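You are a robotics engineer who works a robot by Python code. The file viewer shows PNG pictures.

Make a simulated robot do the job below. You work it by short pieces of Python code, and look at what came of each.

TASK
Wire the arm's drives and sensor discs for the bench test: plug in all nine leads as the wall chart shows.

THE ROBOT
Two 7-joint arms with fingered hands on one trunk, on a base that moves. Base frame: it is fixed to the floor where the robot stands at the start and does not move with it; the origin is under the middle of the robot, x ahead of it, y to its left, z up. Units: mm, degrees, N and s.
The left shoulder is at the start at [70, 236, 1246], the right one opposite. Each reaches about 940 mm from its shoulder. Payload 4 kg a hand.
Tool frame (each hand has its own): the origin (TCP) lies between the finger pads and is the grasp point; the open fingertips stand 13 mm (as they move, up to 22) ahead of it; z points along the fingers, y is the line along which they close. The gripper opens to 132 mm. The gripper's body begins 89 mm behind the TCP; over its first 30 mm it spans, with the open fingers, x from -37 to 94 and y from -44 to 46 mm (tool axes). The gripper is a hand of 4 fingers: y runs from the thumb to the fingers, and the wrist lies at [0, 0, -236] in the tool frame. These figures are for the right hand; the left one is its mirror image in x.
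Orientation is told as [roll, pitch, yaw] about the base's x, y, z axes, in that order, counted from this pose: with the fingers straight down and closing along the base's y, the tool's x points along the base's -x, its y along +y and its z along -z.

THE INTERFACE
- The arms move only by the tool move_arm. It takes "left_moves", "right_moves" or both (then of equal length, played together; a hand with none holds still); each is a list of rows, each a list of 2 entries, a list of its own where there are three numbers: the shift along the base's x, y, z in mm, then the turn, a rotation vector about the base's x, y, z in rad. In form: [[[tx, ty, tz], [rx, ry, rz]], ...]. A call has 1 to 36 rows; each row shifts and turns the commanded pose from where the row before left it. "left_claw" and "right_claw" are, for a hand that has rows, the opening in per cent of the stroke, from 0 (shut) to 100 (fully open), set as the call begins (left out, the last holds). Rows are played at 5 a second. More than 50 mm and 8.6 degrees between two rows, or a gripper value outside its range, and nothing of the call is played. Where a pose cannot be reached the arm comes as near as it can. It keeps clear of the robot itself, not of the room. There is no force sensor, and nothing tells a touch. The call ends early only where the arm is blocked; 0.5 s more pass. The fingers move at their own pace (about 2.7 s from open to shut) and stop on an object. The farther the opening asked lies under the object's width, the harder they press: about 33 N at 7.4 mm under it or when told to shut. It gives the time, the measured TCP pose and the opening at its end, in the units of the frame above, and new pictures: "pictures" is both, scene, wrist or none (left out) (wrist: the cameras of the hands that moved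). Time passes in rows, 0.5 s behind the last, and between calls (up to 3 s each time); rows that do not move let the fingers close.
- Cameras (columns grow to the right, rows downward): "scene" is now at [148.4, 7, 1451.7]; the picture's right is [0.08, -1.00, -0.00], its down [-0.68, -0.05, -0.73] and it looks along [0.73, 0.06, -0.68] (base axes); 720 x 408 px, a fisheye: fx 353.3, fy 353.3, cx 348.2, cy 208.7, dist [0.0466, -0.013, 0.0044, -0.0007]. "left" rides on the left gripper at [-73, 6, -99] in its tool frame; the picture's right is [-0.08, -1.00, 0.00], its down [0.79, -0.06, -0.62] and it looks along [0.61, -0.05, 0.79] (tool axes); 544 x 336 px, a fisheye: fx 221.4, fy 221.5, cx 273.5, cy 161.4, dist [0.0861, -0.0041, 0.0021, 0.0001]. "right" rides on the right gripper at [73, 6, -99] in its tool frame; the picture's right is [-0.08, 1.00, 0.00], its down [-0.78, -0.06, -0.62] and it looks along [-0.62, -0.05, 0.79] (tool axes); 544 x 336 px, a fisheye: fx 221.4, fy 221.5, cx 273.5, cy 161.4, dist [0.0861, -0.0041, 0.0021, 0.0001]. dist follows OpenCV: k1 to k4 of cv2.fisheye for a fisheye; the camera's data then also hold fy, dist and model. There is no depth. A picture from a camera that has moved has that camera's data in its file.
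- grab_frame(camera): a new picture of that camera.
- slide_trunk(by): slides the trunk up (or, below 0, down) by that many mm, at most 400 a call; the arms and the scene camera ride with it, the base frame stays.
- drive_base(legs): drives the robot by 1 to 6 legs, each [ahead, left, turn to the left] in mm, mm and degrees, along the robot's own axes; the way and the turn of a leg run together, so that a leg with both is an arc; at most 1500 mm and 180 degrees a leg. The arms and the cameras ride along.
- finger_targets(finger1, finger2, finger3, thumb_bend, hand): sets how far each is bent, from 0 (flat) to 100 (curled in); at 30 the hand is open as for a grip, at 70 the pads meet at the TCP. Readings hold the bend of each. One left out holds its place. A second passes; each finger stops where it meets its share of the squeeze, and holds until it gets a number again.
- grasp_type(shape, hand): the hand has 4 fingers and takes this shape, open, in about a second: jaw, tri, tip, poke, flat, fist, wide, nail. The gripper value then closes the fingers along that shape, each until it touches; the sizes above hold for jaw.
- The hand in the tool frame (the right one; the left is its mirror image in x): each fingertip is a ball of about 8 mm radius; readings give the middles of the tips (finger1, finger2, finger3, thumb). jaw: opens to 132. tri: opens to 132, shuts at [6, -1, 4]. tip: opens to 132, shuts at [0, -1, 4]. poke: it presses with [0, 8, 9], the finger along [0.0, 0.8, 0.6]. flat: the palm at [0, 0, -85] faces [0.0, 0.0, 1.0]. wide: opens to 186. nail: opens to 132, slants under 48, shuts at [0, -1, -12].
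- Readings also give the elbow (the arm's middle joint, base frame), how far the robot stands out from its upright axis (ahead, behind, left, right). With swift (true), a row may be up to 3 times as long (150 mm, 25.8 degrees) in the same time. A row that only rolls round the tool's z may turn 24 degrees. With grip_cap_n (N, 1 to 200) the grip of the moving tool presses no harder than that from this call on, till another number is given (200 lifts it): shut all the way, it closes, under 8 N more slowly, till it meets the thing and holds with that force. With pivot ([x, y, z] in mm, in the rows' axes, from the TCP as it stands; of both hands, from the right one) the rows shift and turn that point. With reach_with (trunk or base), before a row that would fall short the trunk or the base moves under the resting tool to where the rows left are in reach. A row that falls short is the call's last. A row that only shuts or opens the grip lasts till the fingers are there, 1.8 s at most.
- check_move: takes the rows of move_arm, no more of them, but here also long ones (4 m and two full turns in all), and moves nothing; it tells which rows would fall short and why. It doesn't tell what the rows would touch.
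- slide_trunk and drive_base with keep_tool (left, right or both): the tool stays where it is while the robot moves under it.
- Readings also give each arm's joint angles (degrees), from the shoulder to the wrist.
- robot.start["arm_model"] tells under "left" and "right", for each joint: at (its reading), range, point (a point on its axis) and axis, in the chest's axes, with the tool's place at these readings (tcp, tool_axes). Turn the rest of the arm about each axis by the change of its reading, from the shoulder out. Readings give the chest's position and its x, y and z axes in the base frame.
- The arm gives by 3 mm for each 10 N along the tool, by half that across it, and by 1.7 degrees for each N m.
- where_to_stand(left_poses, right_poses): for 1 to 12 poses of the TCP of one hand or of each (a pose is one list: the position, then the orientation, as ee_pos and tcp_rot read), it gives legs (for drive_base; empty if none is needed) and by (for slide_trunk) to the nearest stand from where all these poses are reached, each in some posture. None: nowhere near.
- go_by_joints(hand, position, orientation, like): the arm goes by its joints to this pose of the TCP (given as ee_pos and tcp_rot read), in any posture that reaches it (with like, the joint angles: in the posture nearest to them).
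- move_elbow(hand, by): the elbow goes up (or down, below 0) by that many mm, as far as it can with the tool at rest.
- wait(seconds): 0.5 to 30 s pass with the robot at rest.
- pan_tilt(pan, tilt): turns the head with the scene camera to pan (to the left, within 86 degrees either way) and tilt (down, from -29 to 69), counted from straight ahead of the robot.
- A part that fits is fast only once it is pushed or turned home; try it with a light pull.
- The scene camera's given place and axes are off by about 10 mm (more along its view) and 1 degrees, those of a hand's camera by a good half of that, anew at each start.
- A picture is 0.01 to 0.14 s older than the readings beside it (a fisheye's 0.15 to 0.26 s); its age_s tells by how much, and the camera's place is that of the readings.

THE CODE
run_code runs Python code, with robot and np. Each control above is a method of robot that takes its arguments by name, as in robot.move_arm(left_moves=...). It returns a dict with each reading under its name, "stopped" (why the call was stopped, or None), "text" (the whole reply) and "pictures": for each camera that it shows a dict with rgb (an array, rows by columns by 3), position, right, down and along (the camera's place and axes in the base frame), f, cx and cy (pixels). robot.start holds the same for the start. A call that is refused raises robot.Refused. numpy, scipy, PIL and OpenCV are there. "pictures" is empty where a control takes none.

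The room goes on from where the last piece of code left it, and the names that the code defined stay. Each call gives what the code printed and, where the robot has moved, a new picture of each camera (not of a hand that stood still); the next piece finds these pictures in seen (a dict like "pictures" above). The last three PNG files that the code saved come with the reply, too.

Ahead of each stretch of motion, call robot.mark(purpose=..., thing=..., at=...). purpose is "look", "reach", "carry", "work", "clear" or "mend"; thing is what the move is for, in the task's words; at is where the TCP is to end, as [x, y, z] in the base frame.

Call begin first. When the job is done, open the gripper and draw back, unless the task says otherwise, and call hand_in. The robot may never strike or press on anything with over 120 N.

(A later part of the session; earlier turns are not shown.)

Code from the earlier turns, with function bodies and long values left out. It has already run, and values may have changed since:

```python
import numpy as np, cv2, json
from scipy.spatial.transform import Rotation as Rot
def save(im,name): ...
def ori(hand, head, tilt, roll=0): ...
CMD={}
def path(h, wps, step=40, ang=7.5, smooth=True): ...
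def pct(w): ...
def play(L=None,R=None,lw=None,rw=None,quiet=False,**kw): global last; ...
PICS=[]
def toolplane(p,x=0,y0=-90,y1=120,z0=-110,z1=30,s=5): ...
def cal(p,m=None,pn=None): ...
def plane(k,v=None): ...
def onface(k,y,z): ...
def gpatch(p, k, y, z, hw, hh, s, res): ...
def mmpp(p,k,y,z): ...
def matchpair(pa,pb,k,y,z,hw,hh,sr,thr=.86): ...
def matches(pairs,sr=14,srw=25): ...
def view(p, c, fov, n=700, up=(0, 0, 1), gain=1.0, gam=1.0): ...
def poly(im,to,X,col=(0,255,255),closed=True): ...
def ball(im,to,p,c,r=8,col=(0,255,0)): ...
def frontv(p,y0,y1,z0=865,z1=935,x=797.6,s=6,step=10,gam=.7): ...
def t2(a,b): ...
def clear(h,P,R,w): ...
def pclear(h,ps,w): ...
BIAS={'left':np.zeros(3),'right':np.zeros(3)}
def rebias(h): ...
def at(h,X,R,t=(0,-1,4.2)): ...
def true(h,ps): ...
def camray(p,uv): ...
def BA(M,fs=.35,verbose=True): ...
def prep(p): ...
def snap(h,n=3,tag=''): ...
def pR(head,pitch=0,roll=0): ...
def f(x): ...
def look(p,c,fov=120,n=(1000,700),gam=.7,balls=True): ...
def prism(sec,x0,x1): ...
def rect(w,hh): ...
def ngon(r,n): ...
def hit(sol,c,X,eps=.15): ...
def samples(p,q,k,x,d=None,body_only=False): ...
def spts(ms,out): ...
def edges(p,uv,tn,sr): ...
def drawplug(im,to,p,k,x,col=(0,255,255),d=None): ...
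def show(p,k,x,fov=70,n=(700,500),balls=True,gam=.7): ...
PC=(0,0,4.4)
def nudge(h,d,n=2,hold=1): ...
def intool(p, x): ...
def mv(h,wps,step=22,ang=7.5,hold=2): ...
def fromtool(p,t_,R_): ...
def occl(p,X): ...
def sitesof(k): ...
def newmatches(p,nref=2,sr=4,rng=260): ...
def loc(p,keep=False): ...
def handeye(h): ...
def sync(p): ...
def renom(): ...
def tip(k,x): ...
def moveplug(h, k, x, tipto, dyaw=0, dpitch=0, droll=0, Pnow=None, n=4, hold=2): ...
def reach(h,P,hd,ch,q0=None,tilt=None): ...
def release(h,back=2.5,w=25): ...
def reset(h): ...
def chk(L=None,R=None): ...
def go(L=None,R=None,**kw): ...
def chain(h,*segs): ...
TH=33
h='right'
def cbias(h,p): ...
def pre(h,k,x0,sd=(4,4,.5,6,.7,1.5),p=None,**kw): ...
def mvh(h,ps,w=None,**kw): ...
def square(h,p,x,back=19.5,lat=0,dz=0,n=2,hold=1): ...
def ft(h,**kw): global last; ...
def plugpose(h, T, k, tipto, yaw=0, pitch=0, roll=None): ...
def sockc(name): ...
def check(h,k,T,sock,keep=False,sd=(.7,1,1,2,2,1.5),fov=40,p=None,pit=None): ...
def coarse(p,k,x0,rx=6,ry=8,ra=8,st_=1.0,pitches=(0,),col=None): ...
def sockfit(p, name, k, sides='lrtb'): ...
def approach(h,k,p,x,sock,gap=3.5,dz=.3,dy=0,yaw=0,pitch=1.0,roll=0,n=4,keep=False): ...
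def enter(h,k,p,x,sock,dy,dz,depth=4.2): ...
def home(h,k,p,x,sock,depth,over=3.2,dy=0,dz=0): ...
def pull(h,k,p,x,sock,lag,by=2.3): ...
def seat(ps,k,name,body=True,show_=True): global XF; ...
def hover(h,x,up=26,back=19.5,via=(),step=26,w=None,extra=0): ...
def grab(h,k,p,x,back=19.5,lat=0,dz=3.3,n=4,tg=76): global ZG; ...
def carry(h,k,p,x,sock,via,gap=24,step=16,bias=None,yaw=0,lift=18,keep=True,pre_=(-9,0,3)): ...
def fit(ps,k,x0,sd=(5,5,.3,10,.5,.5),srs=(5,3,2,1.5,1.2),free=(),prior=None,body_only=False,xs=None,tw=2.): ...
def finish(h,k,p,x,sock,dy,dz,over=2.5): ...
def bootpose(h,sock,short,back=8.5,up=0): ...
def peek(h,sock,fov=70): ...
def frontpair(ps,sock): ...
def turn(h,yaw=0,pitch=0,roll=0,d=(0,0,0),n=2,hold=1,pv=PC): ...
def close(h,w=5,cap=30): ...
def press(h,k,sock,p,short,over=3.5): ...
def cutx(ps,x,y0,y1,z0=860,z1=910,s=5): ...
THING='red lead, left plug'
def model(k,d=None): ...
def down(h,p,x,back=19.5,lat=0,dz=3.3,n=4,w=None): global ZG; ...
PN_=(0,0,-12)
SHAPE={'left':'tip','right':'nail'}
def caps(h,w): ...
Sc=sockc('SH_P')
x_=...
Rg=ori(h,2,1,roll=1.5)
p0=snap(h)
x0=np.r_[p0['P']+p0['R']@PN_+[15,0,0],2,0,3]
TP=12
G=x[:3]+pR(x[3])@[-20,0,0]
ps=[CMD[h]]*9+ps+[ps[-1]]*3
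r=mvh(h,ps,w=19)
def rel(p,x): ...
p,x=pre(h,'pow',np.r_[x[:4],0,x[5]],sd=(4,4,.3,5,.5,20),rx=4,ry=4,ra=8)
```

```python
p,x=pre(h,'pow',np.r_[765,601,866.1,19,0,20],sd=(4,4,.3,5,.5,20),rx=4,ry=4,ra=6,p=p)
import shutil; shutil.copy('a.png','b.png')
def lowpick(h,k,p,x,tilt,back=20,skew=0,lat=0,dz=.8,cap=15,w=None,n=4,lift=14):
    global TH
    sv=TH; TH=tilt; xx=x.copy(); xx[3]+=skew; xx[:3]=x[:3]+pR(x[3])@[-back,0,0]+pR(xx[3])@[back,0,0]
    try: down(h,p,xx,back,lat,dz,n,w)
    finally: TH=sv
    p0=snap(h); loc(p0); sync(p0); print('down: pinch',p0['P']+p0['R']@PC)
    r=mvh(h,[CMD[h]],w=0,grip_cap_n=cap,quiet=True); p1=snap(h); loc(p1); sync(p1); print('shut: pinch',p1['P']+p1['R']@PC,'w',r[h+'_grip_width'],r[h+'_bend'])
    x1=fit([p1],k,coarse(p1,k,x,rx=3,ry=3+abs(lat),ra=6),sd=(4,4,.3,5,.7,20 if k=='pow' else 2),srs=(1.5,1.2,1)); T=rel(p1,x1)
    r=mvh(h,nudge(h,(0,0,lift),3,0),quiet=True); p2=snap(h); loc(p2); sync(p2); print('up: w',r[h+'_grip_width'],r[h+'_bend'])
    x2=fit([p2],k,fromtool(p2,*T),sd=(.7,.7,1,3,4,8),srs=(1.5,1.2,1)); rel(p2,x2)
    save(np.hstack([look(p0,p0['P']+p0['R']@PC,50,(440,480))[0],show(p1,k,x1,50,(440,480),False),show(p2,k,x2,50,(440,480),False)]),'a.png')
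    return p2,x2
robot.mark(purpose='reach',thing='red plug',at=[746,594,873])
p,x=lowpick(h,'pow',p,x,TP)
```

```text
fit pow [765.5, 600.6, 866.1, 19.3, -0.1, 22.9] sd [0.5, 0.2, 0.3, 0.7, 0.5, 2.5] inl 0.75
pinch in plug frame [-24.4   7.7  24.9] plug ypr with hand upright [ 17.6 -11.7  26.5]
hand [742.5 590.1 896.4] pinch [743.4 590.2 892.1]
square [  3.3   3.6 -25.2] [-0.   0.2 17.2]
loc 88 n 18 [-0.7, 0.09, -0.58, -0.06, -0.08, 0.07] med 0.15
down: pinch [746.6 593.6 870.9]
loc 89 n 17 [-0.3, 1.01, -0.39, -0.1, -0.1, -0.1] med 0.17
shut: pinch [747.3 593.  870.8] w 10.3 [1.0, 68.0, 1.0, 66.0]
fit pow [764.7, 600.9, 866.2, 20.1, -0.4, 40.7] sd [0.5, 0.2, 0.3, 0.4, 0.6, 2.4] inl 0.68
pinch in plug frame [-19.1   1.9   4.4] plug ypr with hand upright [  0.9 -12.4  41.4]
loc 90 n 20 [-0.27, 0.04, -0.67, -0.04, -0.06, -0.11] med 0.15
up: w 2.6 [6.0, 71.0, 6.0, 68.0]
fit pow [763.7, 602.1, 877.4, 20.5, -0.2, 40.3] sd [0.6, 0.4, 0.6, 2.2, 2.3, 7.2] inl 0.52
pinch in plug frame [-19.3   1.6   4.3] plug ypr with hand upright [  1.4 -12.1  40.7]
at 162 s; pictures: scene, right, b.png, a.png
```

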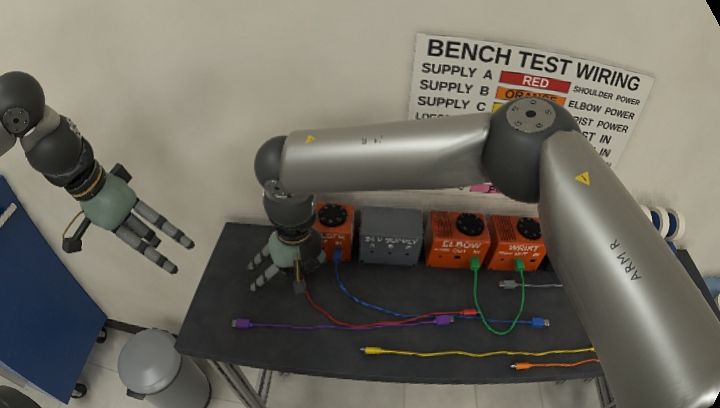

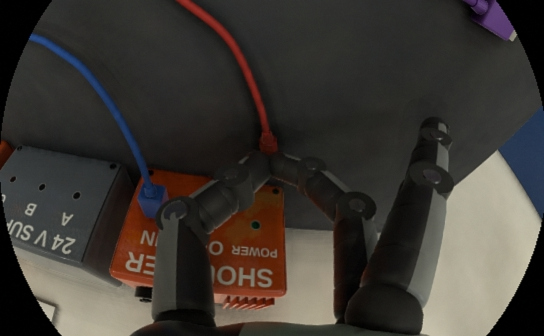

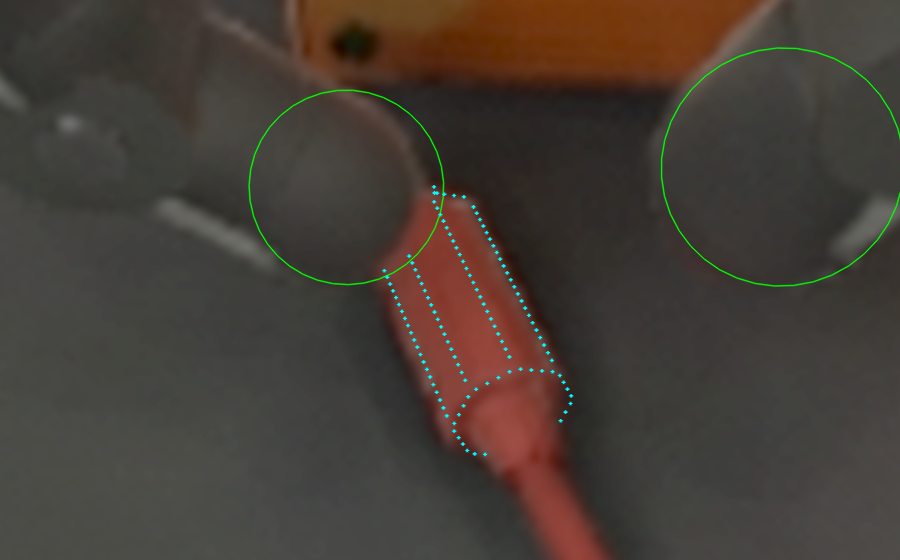

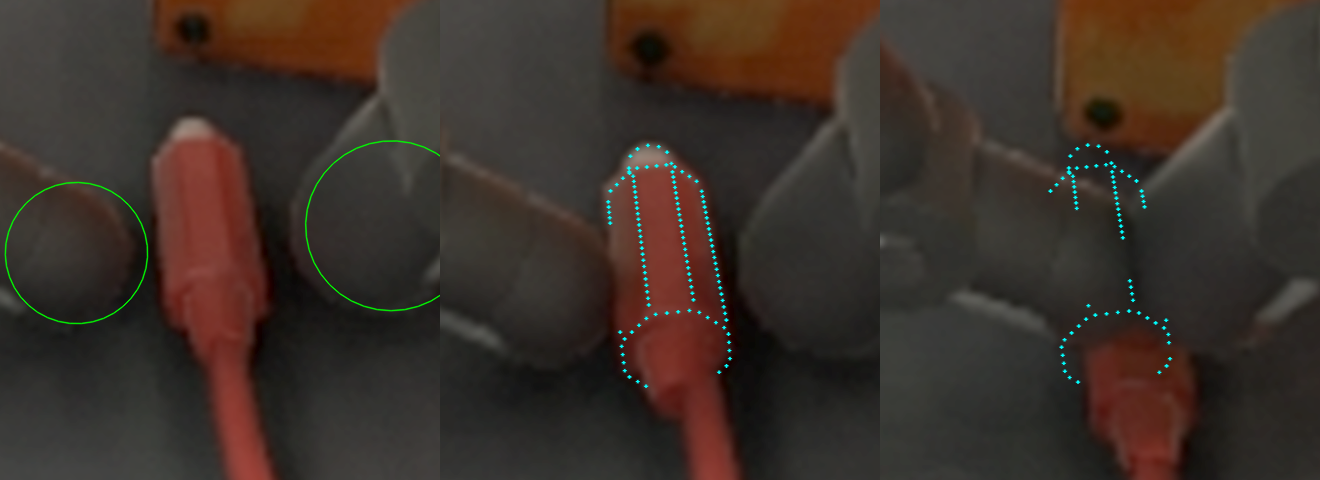

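```python
r=mvh(h,nudge(h,(-2,0,4),1,3),w=18,quiet=True)
p,x=pre(h,'pow',np.r_[764,598,866.1,15,0,20],sd=(4,4,.3,5,.5,20),rx=4,ry=5,ra=10); shutil.copy('a.png','b.png')
def lowpick(h,k,p,x,tilt,back=20,skew=0,lat=0,dz=3.4,cap=8,w=None,n=3,lift=8,hold=7):
    global TH
    sv=TH; TH=tilt; xx=x.copy(); xx[3]+=skew; xx[:3]=x[:3]+pR(x[3])@[-back,0,0]+pR(xx[3])@[back,0,0]
    try: down(h,p,xx,back,lat,dz,n,w)
    finally: TH=sv
    p0=snap(h); loc(p0); sync(p0); print('down: pinch',p0['P']+p0['R']@PC)
    r=mvh(h,[CMD[h]]*hold,w=0,grip_cap_n=cap,quiet=True); p1=snap(h); loc(p1); sync(p1); print('shut: pinch',p1['P']+p1['R']@PC,'w',r[h+'_grip_width'],r[h+'_bend'])
    x1=fit([p1],k,coarse(p1,k,x,rx=3,ry=3+abs(lat),ra=6),sd=(4,4,.3,5,.7,20 if k=='pow' else 2),srs=(1.5,1.2,1)); T=rel(p1,x1)
    r=mvh(h,nudge(h,(0,0,lift),2,0),quiet=True); p2=snap(h); loc(p2); sync(p2); print('up: w',r[h+'_grip_width'],r[h+'_bend'])
    x2=fit([p2],k,fromtool(p2,*T),sd=(.7,.7,1,3,4,8),srs=(1.5,1.2,1)); rel(p2,x2)
    save(np.hstack([look(p0,p0['P']+p0['R']@PC,50,(440,480))[0],show(p1,k,x1,50,(440,480),False),show(p2,k,x2,50,(440,480),False)]),'a.png')
    return p2,x2
```

```text
loc 91 n 23 [0.93, 0.18, 0.01, -0.06, 0.02, -0.06] med 0.14
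fit pow [765.7, 599.3, 866.1, 21.3, -0.2, 29.3] sd [0.4, 0.1, 0.3, 0.4, 0.5, 2.7] inl 0.72
pinch in plug frame [-21.9  12.5  16.5] plug ypr with hand upright [  2.2 -12.2  29.8]
hand [743.5 593.7 891. ] pinch [744.4 594.  886.7]
at 163 s; pictures: scene, right, a.png, b.png
```

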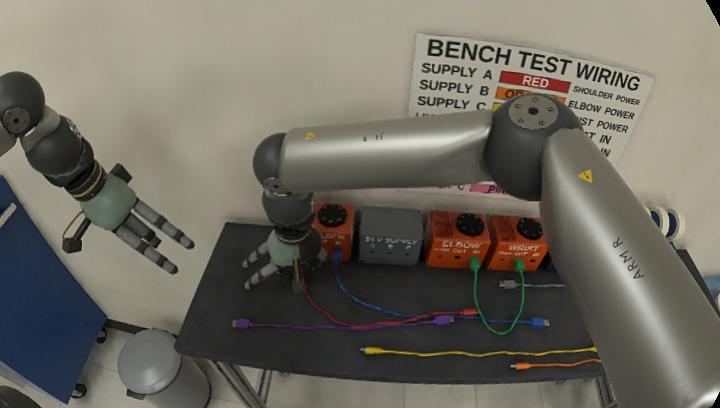

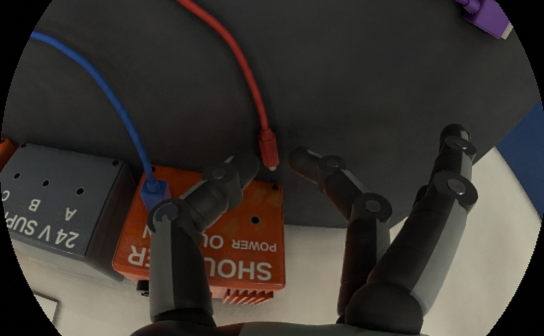

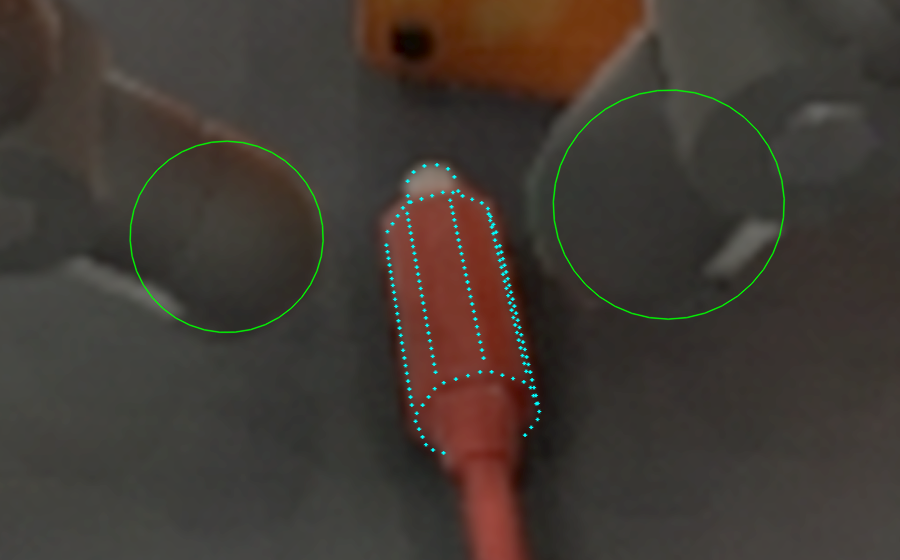

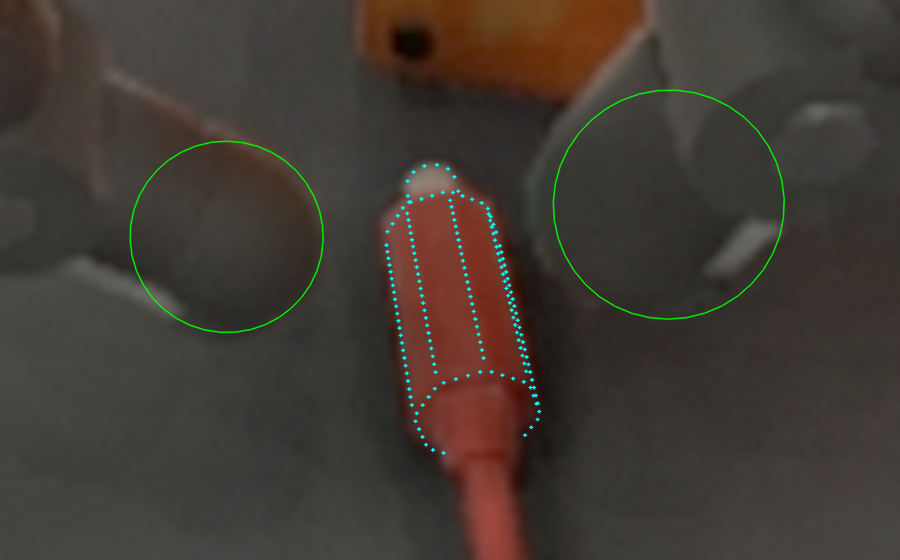

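```python
def rel(p,x):
    x2=np.array(x[:6]); x2[5]=0
    t_,R_=intool(p,x); nl=SHAPE[p['hand']]=='nail'; Ri=ori(p['hand'],0,0)
    print('pinch in plug frame',intool(p,x2)[1].T@(np.array(PN_ if nl else PC)-t_),'plug ypr with hand upright',(Rot.from_matrix(Ri@R_).as_euler('ZYX',degrees=True)*[1,-1,1]))
    return t_,R_
p,x=lowpick(h,'pow',p,x,TP,lat=-.7)
```

```text
square [  3.   -2.7 -17.2] [ 0.1 -0.   2.1]
loc 92 n 15 [0.03, 0.21, 0.52, -0.03, 0.04, -0.05] med 0.15
down: pinch [747.5 591.3 871. ]
loc 93 n 18 [0.82, 0.75, -0.91, -0.07, -0.04, -0.16] med 0.18
shut: pinch [748.1 590.8 870.9] w 7.9 [13.0, 69.0, 12.0, 67.0]
fit pow [767.1, 598.0, 866.1, 20.8, -1.0, 41.1] sd [0.4, 0.2, 0.3, 0.5, 0.6, 3.0] inl 0.63
pinch in plug frame [-20.4   0.1   4.4] plug ypr with hand upright [ -0.6 -12.8  41.1]
loc 94 n 16 [0.23, 0.02, 0.2, -0.03, -0.01, -0.08] med 0.21
up: w 5.0 [13.0, 71.0, 13.0, 68.0]
fit pow [766.6, 598.0, 871.8, 21.8, -0.9, 43.8] sd [0.7, 0.5, 1.0, 1.4, 3.7, 4.3] inl 0.56
pinch in plug frame [-20.4   0.7   4.4] plug ypr with hand upright [  0.5 -12.6  44. ]
at 167 s; pictures: scene, right, a.png
```

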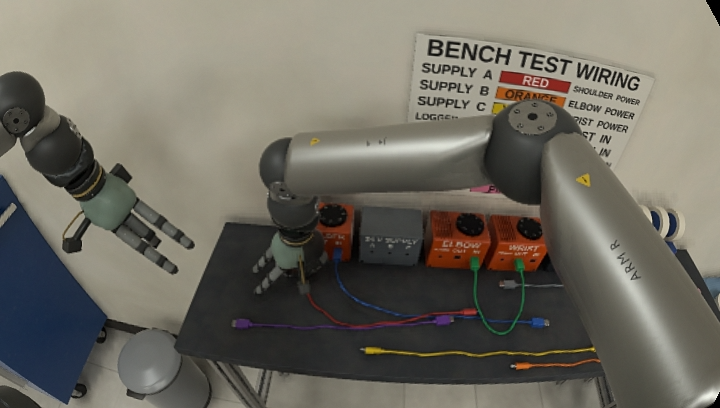

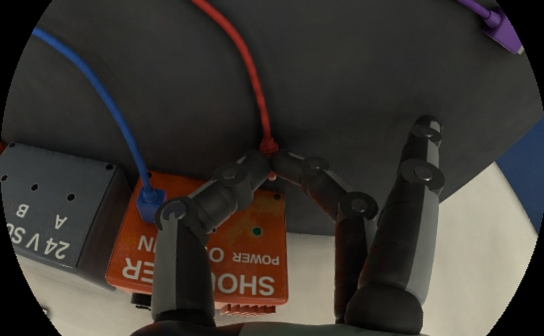

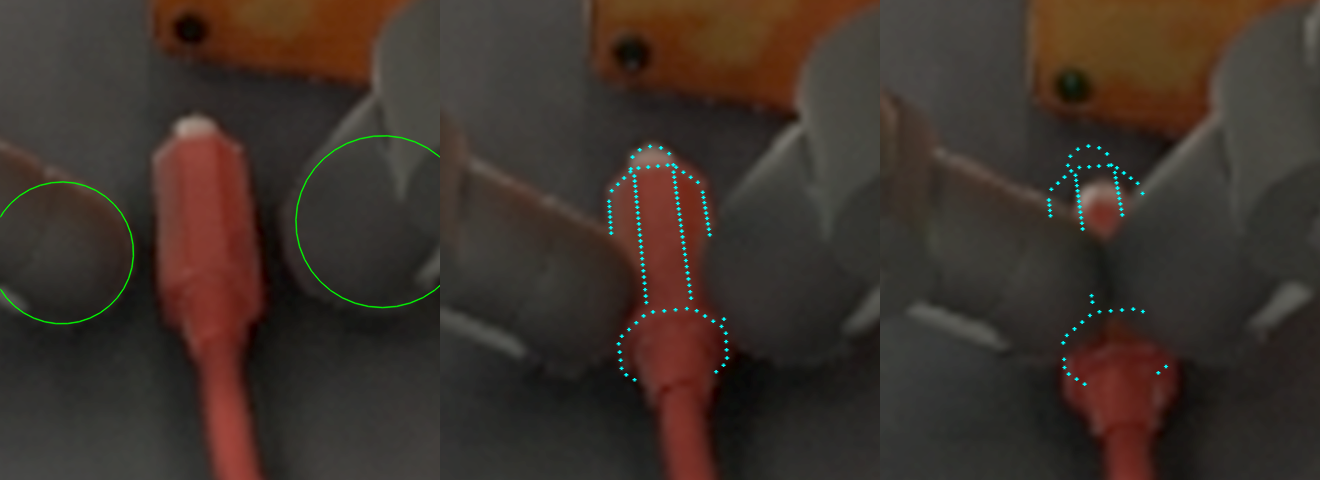

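```python
BIAS[h]=np.array([1.,-5,0.]); robot.mark(purpose='mend',thing='red plug',at=[746,592,858])
ps=path(h,[(np.array([742,596,915.])-BIAS[h],ori(h,20,1,roll=1.2))],step=12); mvh(h,ps,w=20,grip_cap_n=20,quiet=True)
last=robot.grasp_type(shape='nail',hand=h); SHAPE[h]='nail'
ps=path(h,[at(h,(746,591,893),ori(h,20,1,roll=1.2),PN_)],step=12); ps=[CMD[h]]*9+ps+[ps[-1]]*2
r=mvh(h,ps,w=21); print(r['right_fingertips'])
p,x=pre(h,'pow',np.r_[766,598,866.1,21,0,20],sd=(4,4,.3,5,.5,20),rx=4,ry=5,ra=8)
```

```text
t 174.4 stopped None base [201.8, 453.8, 0.2] chest [204.5, 457.6, 1240.8]
right [746.1, 590.1, 881.7] [1.2, -1.1, 20.0] w 20.0 q [97.8, -16.3, -114.6, 58.9, -68.6, 19.6, 57.7]
 err right [ 1.  -6.2  0.7] [ 0.  -0.1  0. ] None
[[24.1, 102.1, -12.4], [0.0, 18.2, -10.5], [-22.7, 102.7, -12.1], [0.1, -20.3, -11.7]]
loc 95 n 19 [0.8, 0.27, -1.36, -0.06, -0.04, -0.08] med 0.16
fit pow [767.4, 598.4, 866.1, 19.9, -0.2, 27.8] sd [0.3, 0.1, 0.3, 0.3, 0.4, 3.2] inl 0.73
pinch in plug frame [-22.3  -0.8  27.7] plug ypr with hand upright [-0.1 -1.4 26.8]
hand [746.9 590.4 881.9] pinch [747.  590.5 877.5]
at 174 s; pictures: scene, right, a.png
```

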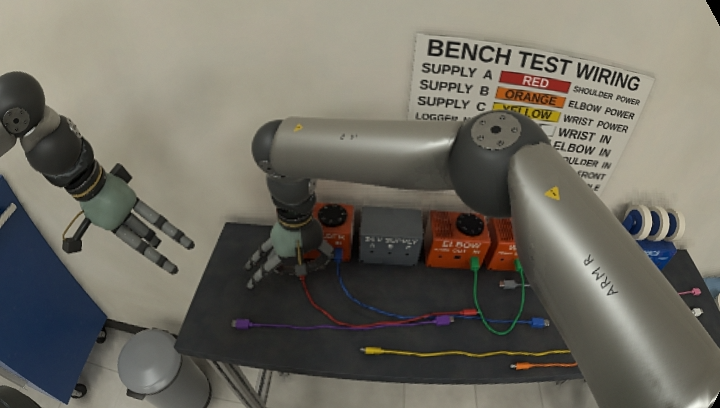

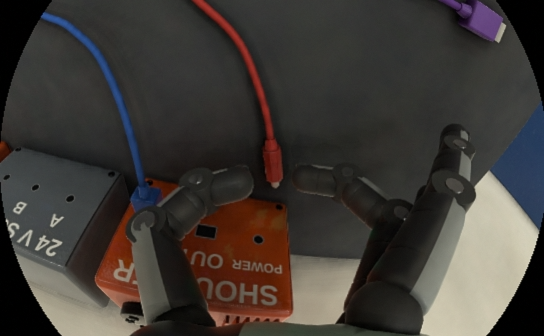

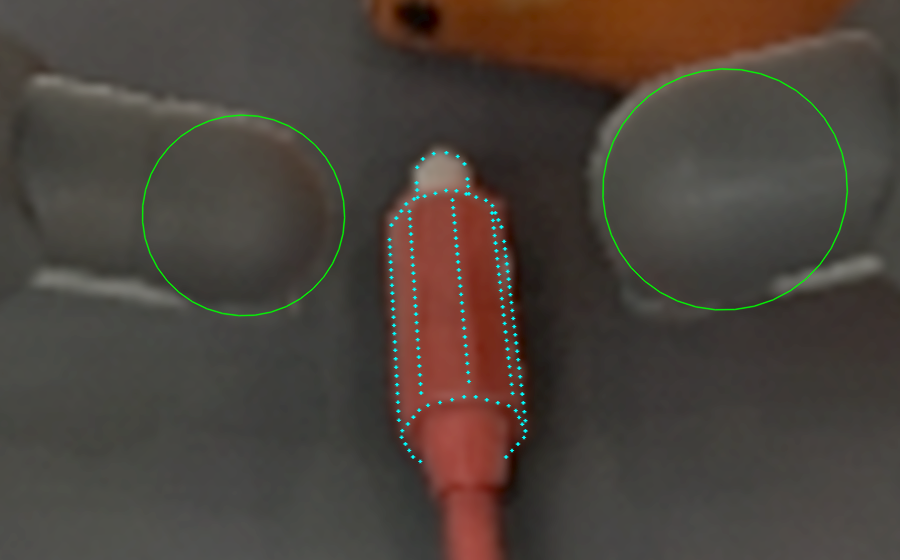

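```python
import inspect, types
fs=[(k,v) for k,v in globals().items() if isinstance(v,types.FunctionType) and v.__module__ in (None,'__main__',globals().get('__name__'))]
ok=0
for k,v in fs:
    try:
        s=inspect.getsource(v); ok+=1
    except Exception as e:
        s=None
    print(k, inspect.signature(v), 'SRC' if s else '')
print(ok)
print(x,h,THING,SHAPE,CMD,BIAS)
```

```text
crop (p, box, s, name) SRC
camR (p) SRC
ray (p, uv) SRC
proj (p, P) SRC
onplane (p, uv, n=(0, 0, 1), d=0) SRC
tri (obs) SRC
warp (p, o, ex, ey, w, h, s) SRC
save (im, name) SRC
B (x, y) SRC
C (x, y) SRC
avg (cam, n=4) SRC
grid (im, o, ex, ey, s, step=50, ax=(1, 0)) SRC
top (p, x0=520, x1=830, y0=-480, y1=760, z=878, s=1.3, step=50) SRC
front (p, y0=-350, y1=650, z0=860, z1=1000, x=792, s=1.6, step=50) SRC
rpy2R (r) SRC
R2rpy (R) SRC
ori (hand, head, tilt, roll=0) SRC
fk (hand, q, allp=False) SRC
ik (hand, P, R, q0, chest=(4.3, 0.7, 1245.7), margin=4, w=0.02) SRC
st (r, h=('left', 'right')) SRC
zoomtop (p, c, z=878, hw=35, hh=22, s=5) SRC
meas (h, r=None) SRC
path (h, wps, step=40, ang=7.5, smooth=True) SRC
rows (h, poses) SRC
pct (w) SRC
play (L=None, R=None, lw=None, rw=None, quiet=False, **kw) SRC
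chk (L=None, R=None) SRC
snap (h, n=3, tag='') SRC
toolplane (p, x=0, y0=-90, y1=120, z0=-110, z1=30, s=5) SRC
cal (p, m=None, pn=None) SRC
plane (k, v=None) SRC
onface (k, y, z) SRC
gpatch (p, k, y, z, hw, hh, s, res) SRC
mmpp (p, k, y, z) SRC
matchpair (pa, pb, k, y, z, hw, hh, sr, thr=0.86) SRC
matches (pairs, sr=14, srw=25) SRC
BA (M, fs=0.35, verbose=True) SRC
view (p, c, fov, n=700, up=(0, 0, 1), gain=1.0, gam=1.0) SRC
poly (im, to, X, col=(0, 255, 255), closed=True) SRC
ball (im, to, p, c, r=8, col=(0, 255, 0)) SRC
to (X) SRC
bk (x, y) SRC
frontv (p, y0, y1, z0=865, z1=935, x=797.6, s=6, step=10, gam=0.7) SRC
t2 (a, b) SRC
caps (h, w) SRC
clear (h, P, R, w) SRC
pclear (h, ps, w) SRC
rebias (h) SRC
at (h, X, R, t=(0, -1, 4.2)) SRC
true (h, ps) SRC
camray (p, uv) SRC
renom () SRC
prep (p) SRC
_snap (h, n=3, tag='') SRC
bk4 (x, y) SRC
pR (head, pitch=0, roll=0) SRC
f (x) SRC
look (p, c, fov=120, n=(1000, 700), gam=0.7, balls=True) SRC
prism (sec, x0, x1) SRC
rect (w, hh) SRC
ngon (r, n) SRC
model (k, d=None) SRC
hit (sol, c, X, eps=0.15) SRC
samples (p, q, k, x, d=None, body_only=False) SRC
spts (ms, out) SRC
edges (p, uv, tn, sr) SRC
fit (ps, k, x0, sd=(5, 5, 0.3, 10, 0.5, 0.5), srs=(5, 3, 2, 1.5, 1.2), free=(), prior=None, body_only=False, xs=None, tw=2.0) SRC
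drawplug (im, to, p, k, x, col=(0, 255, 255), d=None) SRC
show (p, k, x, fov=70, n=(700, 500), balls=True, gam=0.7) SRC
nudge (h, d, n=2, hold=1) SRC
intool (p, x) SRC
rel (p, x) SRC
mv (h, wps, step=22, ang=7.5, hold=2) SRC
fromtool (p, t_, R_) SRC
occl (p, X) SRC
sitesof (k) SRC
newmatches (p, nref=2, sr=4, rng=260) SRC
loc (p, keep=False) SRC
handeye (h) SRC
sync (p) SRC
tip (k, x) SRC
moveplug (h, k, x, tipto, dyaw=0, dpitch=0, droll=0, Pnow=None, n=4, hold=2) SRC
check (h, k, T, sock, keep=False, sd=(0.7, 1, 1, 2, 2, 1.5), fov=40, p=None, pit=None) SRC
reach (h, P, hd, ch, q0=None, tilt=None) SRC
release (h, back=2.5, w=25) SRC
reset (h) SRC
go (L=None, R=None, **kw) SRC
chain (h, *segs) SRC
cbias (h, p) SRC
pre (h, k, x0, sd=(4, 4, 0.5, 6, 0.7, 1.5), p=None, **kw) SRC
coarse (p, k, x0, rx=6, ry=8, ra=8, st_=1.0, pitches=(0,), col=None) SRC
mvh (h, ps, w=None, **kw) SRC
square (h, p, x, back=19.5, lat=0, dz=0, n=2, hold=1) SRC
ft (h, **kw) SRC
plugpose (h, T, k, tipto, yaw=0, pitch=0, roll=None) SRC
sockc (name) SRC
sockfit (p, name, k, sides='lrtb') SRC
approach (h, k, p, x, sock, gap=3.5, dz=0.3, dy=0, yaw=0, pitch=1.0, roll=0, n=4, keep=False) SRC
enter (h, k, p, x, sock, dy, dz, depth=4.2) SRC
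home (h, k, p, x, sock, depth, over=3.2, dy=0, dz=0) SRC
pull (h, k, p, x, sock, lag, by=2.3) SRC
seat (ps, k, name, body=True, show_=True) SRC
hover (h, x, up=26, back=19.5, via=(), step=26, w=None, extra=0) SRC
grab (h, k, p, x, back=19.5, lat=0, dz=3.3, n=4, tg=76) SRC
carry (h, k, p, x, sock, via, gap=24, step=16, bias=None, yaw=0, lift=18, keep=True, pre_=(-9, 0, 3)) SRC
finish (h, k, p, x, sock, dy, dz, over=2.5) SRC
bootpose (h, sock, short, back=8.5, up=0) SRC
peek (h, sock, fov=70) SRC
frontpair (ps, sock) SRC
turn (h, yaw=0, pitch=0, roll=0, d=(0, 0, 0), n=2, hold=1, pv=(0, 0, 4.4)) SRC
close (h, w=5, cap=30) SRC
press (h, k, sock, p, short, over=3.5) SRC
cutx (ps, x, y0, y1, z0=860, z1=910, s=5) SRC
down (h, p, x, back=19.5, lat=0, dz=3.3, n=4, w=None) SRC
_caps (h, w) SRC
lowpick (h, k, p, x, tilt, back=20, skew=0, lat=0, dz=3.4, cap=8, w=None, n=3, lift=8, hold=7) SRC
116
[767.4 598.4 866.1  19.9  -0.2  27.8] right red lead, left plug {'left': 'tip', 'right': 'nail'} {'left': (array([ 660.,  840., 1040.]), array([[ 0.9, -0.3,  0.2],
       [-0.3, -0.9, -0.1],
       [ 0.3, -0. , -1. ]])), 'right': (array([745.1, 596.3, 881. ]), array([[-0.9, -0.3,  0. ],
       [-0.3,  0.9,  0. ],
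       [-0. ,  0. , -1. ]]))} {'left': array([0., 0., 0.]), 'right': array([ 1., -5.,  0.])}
at 174 s; pictures: none, as the robot has not moved
```

```python
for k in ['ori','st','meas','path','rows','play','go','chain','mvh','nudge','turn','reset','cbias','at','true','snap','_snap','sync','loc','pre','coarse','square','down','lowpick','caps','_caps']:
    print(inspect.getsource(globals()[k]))
p=snap('right'); loc(p); sync(p)
save(show(p,'pow',x,120,(900,600)),'a.png')
sc=robot.grab_frame(camera='scene')['pictures']['scene']; save(sc['rgb'],'b.png')
```

```text
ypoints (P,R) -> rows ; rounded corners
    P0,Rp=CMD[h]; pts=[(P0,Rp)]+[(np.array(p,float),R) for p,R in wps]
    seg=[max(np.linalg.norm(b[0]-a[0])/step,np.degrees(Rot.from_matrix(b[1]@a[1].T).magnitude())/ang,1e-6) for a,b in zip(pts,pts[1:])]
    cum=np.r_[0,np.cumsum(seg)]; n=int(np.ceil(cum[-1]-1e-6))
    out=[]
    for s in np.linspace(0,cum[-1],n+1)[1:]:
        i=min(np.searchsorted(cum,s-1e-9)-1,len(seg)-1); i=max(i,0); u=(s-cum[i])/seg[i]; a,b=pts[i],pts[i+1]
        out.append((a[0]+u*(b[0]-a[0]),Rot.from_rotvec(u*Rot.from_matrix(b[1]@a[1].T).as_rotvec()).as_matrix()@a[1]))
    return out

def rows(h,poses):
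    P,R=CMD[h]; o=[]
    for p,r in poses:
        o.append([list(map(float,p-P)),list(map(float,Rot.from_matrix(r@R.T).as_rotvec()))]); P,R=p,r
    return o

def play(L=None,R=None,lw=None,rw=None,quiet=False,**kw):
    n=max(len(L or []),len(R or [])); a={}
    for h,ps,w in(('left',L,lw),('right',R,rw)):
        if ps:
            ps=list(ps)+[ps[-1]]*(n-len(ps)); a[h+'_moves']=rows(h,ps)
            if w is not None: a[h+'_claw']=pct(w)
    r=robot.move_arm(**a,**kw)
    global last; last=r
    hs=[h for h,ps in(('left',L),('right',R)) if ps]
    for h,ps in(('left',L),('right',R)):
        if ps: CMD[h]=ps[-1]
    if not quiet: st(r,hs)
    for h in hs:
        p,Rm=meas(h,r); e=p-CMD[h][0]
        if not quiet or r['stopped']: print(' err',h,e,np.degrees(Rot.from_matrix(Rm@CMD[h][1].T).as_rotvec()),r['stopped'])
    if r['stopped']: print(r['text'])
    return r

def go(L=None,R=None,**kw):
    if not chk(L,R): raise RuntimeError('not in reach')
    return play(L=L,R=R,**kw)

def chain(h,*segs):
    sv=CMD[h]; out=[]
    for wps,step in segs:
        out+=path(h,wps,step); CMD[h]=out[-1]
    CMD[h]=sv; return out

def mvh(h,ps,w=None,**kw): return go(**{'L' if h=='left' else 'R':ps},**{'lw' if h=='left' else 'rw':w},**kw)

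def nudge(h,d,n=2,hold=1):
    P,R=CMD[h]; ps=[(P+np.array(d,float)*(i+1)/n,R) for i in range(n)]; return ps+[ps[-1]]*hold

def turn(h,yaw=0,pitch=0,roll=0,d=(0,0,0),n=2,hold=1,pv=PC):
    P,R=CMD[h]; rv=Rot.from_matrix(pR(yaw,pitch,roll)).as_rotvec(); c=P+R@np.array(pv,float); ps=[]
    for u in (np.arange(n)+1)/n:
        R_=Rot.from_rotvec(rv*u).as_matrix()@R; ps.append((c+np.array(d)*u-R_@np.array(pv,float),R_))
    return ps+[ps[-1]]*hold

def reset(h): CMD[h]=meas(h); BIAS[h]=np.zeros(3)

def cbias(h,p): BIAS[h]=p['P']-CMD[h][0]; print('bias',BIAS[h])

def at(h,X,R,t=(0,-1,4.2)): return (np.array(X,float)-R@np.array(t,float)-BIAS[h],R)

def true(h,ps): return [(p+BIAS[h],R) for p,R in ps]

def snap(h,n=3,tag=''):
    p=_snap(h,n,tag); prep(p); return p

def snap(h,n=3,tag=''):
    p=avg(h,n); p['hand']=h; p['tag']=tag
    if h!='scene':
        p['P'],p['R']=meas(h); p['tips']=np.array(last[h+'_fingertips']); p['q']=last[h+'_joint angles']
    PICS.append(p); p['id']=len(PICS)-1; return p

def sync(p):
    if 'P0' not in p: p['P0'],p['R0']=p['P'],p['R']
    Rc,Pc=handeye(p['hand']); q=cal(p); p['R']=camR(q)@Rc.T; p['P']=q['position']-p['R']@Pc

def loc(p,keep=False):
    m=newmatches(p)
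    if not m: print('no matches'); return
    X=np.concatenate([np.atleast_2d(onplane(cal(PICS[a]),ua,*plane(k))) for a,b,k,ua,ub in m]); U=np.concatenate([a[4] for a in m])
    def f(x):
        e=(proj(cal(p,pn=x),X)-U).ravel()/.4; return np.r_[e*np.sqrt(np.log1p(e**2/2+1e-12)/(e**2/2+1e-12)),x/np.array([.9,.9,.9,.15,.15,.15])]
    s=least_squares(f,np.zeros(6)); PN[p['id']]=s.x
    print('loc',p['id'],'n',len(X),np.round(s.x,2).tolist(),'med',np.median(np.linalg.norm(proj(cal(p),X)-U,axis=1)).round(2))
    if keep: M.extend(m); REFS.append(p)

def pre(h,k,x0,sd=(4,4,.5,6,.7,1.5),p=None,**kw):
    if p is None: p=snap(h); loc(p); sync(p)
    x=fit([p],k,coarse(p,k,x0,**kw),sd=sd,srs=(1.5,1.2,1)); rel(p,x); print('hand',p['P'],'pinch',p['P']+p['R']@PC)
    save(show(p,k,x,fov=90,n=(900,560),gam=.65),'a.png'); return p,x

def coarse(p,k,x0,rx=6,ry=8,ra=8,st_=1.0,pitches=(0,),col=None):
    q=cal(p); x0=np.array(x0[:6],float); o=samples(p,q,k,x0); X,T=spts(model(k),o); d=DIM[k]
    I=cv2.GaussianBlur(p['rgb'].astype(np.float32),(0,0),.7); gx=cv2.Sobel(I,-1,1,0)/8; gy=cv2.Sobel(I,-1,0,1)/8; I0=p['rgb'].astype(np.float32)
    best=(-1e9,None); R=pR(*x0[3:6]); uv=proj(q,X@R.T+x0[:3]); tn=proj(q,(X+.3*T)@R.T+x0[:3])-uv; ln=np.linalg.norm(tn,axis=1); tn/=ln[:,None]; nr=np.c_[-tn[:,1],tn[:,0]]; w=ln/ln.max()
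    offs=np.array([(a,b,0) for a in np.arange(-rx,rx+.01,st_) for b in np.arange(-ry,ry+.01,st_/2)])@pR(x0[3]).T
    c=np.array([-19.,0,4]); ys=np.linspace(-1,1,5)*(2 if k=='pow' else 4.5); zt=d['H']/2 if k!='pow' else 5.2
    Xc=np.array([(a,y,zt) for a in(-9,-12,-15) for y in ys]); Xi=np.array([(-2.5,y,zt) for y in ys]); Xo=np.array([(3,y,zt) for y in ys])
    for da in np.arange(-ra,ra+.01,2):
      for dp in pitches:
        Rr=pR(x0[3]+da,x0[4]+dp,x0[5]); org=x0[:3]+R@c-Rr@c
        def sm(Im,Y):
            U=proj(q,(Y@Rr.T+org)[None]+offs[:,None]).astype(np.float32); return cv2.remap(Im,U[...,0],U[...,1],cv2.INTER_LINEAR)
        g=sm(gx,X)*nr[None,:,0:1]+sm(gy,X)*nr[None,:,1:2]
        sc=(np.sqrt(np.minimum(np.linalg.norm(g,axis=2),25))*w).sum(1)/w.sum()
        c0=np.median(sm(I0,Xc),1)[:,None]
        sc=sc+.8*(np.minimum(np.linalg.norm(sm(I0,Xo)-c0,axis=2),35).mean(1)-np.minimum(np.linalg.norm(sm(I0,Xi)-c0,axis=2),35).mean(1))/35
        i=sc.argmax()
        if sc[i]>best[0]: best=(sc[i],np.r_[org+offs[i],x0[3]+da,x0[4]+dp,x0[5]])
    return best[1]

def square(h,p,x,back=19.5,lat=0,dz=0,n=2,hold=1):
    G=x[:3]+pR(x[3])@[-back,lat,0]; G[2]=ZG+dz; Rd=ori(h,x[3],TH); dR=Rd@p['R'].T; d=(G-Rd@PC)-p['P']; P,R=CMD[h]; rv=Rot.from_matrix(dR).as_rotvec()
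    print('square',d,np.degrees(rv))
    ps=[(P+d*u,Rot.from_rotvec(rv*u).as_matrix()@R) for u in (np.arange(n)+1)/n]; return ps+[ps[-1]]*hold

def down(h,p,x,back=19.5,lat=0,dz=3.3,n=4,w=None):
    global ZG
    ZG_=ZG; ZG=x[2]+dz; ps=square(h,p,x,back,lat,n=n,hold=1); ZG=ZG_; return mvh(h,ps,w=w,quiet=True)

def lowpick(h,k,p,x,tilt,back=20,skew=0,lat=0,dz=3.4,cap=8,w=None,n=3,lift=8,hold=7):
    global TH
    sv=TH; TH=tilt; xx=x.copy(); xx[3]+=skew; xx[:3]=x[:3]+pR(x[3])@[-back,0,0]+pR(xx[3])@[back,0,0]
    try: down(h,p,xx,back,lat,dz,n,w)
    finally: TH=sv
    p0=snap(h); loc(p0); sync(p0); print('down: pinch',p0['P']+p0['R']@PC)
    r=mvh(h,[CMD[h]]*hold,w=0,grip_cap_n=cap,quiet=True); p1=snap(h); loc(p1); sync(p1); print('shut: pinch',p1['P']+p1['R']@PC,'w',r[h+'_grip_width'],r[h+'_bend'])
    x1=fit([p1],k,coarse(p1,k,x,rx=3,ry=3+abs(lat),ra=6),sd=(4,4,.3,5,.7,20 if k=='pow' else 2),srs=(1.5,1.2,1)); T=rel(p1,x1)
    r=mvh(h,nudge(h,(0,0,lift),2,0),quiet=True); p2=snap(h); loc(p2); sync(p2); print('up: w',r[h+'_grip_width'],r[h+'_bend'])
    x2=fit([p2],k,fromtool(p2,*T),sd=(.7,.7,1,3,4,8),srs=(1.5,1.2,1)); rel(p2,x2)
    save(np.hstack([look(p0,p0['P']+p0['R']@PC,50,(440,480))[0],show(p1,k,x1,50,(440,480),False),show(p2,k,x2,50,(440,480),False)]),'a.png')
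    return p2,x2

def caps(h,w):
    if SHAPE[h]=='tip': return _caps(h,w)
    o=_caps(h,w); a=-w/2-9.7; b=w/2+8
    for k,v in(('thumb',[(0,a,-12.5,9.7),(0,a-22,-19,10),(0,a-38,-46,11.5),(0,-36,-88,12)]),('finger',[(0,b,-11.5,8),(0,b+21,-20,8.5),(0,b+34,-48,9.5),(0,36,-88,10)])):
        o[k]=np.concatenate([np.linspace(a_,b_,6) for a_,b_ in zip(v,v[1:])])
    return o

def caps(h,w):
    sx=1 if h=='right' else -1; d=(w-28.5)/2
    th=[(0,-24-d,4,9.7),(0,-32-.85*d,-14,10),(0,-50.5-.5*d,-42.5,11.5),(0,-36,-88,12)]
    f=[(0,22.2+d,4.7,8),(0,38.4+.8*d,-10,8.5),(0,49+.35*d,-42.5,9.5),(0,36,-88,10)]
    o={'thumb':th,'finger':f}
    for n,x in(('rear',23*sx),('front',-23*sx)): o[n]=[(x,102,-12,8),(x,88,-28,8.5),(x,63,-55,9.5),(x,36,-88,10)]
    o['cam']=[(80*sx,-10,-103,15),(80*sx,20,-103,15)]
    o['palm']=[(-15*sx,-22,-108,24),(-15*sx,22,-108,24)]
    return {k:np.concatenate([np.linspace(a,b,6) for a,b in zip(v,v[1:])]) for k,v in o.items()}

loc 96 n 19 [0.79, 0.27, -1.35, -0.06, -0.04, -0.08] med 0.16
at 174 s; pictures: a.png, b.png
```

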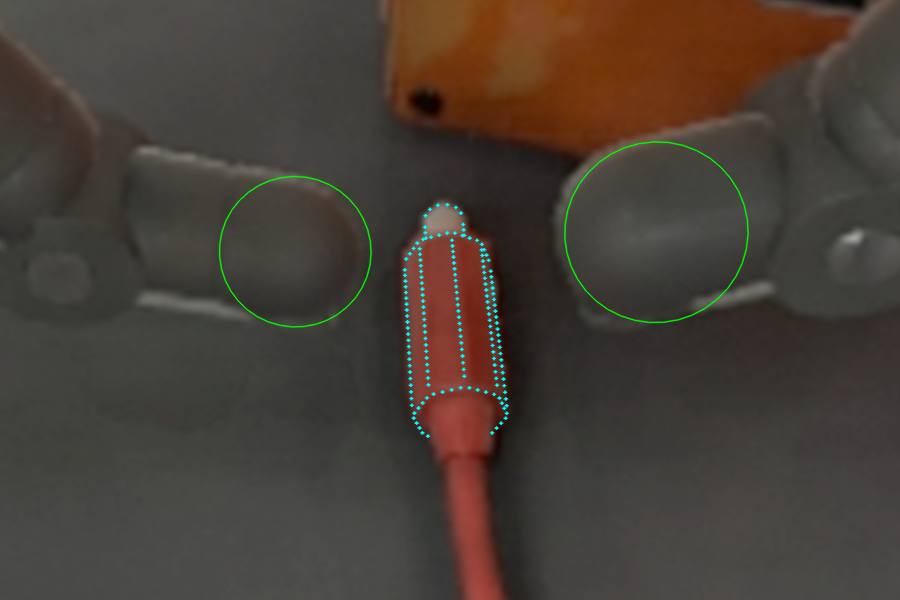

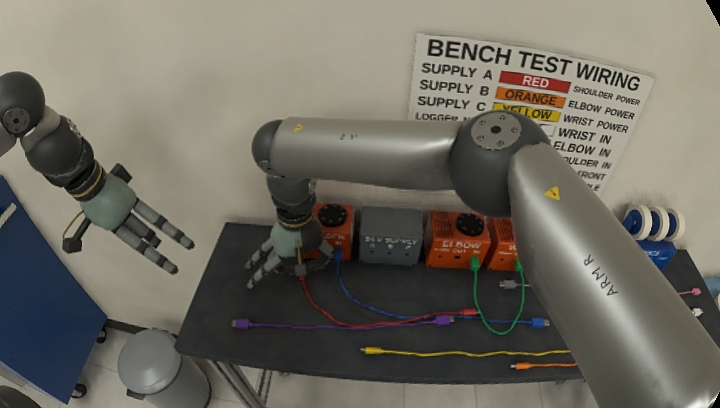

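```python
from PIL import Image
save(cv2.resize(p['rgb'],None,fx=2,fy=2,interpolation=cv2.INTER_CUBIC),'a.png')
print(last['text'])
```

```text
clock: 174.4
left_ee_pos: [663.3, 837.5, 1041.6]
left_tcp_rot: [0.0, 15.1, 159.9]
left_grip_width: 27.1
left_shape: tip
left_bend: [2.0, 62.0, 1.0, 62.0]
left_fingertips: [[-22.7, 101.9, -11.1], [0.5, 21.4, 4.9], [22.8, 103.0, -11.9], [0.2, -22.2, 3.7]]
left_joint angles: [132.0, 78.2, -116.1, 123.0, -84.4, 8.7, 24.6]
left_elbow: [354.3, 1025.7, 1298.4]
right_ee_pos: [746.1, 590.1, 881.7]
right_tcp_rot: [1.2, -1.1, 20.0]
right_grip_width: 20.0
right_shape: nail
right_bend: [1.0, 70.0, 1.0, 53.0]
right_fingertips: [[24.1, 102.1, -12.4], [0.0, 18.2, -10.5], [-22.7, 102.7, -12.1], [0.1, -20.3, -11.7]]
right_joint angles: [97.8, -16.3, -114.6, 58.9, -68.6, 19.6, 57.7]
right_elbow: [593.5, 343.6, 1272.4]
right joints allow a turn about the tool's z of: [120.0, -110.0]
trunk travel left (down, up): [-724.0, 216.0]
robot x, y, heading: [201.8, 453.8, 0.2]
stands out: [591.0, 288.0, 648.0, 304.0]
chest position: [204.5, 457.6, 1240.8]
chest axes: [[1.0, -0.0003, -0.0033], [0.0003, 1.0, -0.0024], [0.0033, 0.0024, 1.0]]
head pan, tilt: [4.5, 42.9]
at 174 s; pictures: a.png
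```

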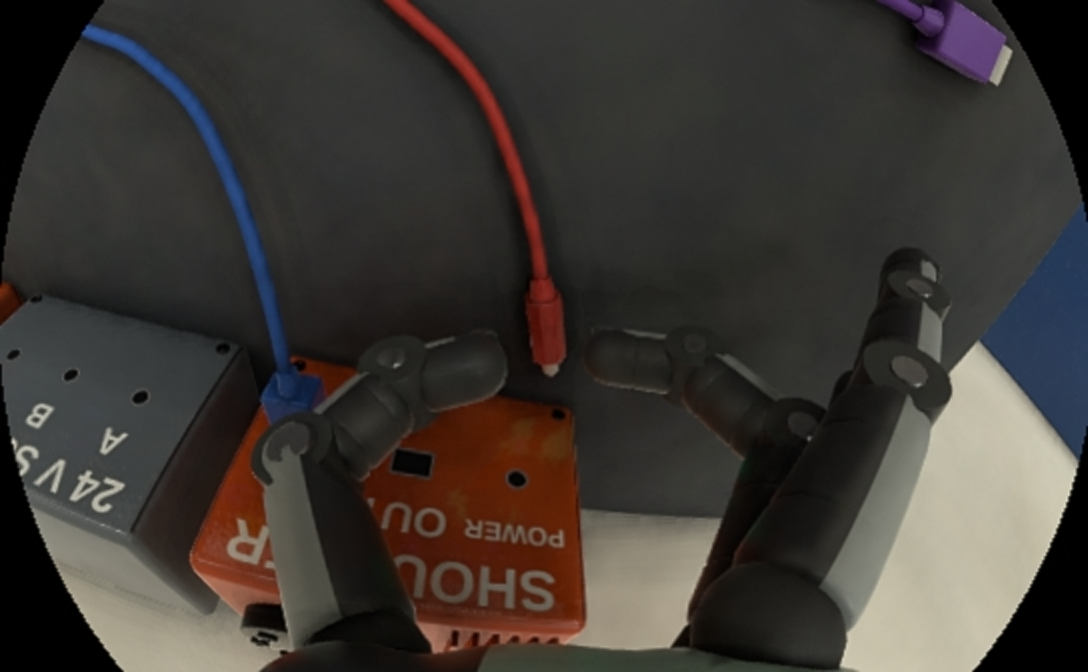

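```python
x=fit([p],'pow',x,sd=(2,2,.3,4,.7,20),srs=(1.5,1.2,1)); rel(p,x)
def ndown(h,p,x,back=18,z=869.3,lat=0,n=3,w=None,dyaw=True):
    G=x[:3]+pR(x[3])@[-back,lat,0]; G[2]=z
    d=G-(p['P']+p['R']@np.array(PN_,float)); print('down by',d)
    return mvh(h,nudge(h,d,n,1),w=w,quiet=True)
robot.mark(purpose='reach',thing=THING,at=[750,592,857])
ndown(h,p,x)
p0=snap(h); loc(p0); sync(p0); print('pinch',p0['P']+p0['R']@np.array(PN_,float))
save(show(p0,'pow',x,70,(800,560),False),'a.png')
```

```text
fit pow [767.3, 598.3, 866.2, 20.1, -0.6, 32.5] sd [0.3, 0.1, 0.3, 0.3, 0.5, 1.7] inl 0.69
pinch in plug frame [-22.4  -0.7  27.5] plug ypr with hand upright [ 0.1 -1.7 31.5]
down by [  3.6   2.1 -24.6]
loc 97 n 8 [0.64, 1.58, -2.47, -0.15, -0.07, -0.08] med 0.12
pinch [750.4 592.7 872.6]
at 175 s; pictures: scene, right, a.png
```

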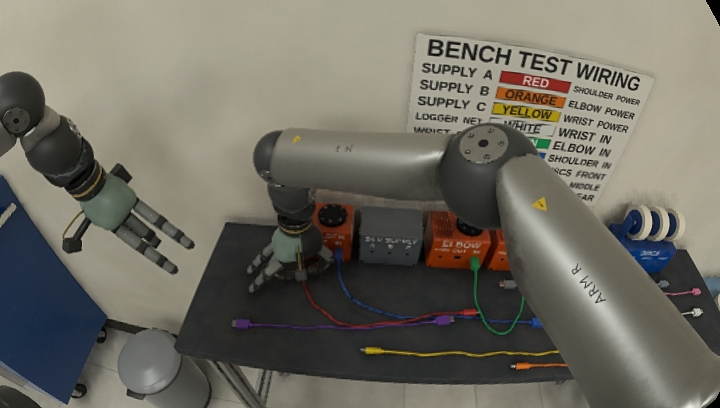

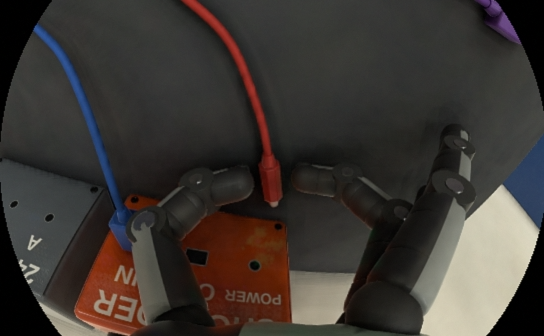

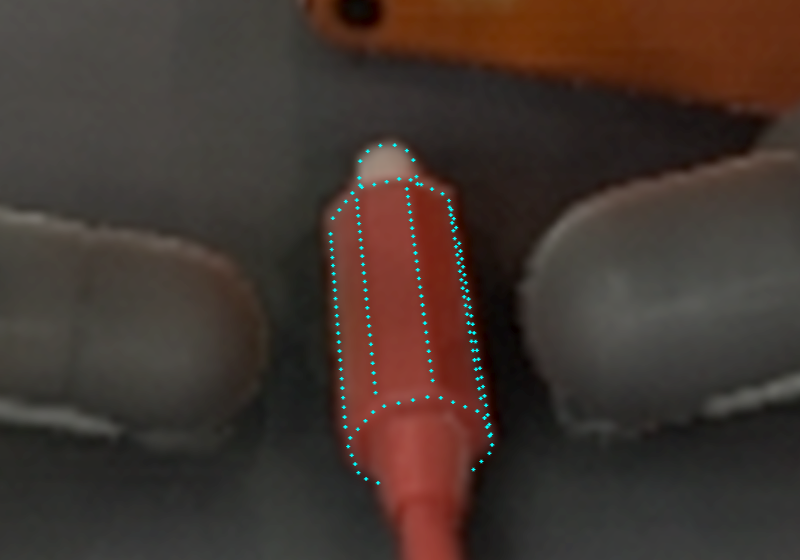

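```python
r=mvh(h,[CMD[h]]*6,w=0,grip_cap_n=5,quiet=True); print(r[h+'_grip_width'],r[h+'_bend'],r[h+'_fingertips'])
p1=snap(h); loc(p1); sync(p1); x1=fit([p1],'pow',coarse(p1,'pow',x,rx=3,ry=3,ra=6),sd=(4,4,1,5,2,20),srs=(1.5,1.2,1)); T=rel(p1,x1)
robot.mark(purpose='carry',thing=THING,at=list(CMD[h][0]+[0,0,16]))
r=mvh(h,nudge(h,(0,0,16),2,0),quiet=True); print(r[h+'_grip_width'],r[h+'_bend'],r[h+'_fingertips'])
p2=snap(h); loc(p2); sync(p2); x2=fit([p2],'pow',fromtool(p2,*T),sd=(.7,.7,1,3,4,8),srs=(1.5,1.2,1)); rel(p2,x2)
save(np.hstack([show(p1,'pow',x1,50,(500,520),False),show(p2,'pow',x2,50,(500,520),False)]),'a.png')
```

```text
7.1 [7.0, 74.0, 9.0, 89.0] [[22.3, 95.3, -5.7], [0.5, 10.2, -10.3], [-23.2, 94.5, -4.7], [-0.3, -14.5, -13.0]]
loc 98 n 9 [-0.0, 0.63, 0.08, -0.02, -0.12, -0.19] med 0.14
fit pow [767.2, 599.0, 866.1, 20.3, -2.9, 41.0] sd [0.7, 0.2, 0.6, 0.3, 0.6, 1.6] inl 0.80
pinch in plug frame [-18.1   0.6   2.6] plug ypr with hand upright [ 0.2 -3.9 39.5]
6.7 [12.0, 74.0, 21.0, 89.0] [[24.0, 91.4, -2.9], [0.5, 10.2, -10.3], [-23.5, 84.6, 0.9], [-0.3, -14.5, -13.0]]
loc 99 n 12 [0.14, 0.61, -0.55, -0.07, 0.01, -0.01] med 0.15
fit pow [767.2, 597.7, 880.8, 20.5, -1.6, 40.6] sd [0.5, 0.2, 0.5, 0.3, 0.5, 1.5] inl 0.81
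pinch in plug frame [-18.    0.6   2.7] plug ypr with hand upright [ 0.5 -2.8 39.5]
at 178 s; pictures: scene, right, a.png
```

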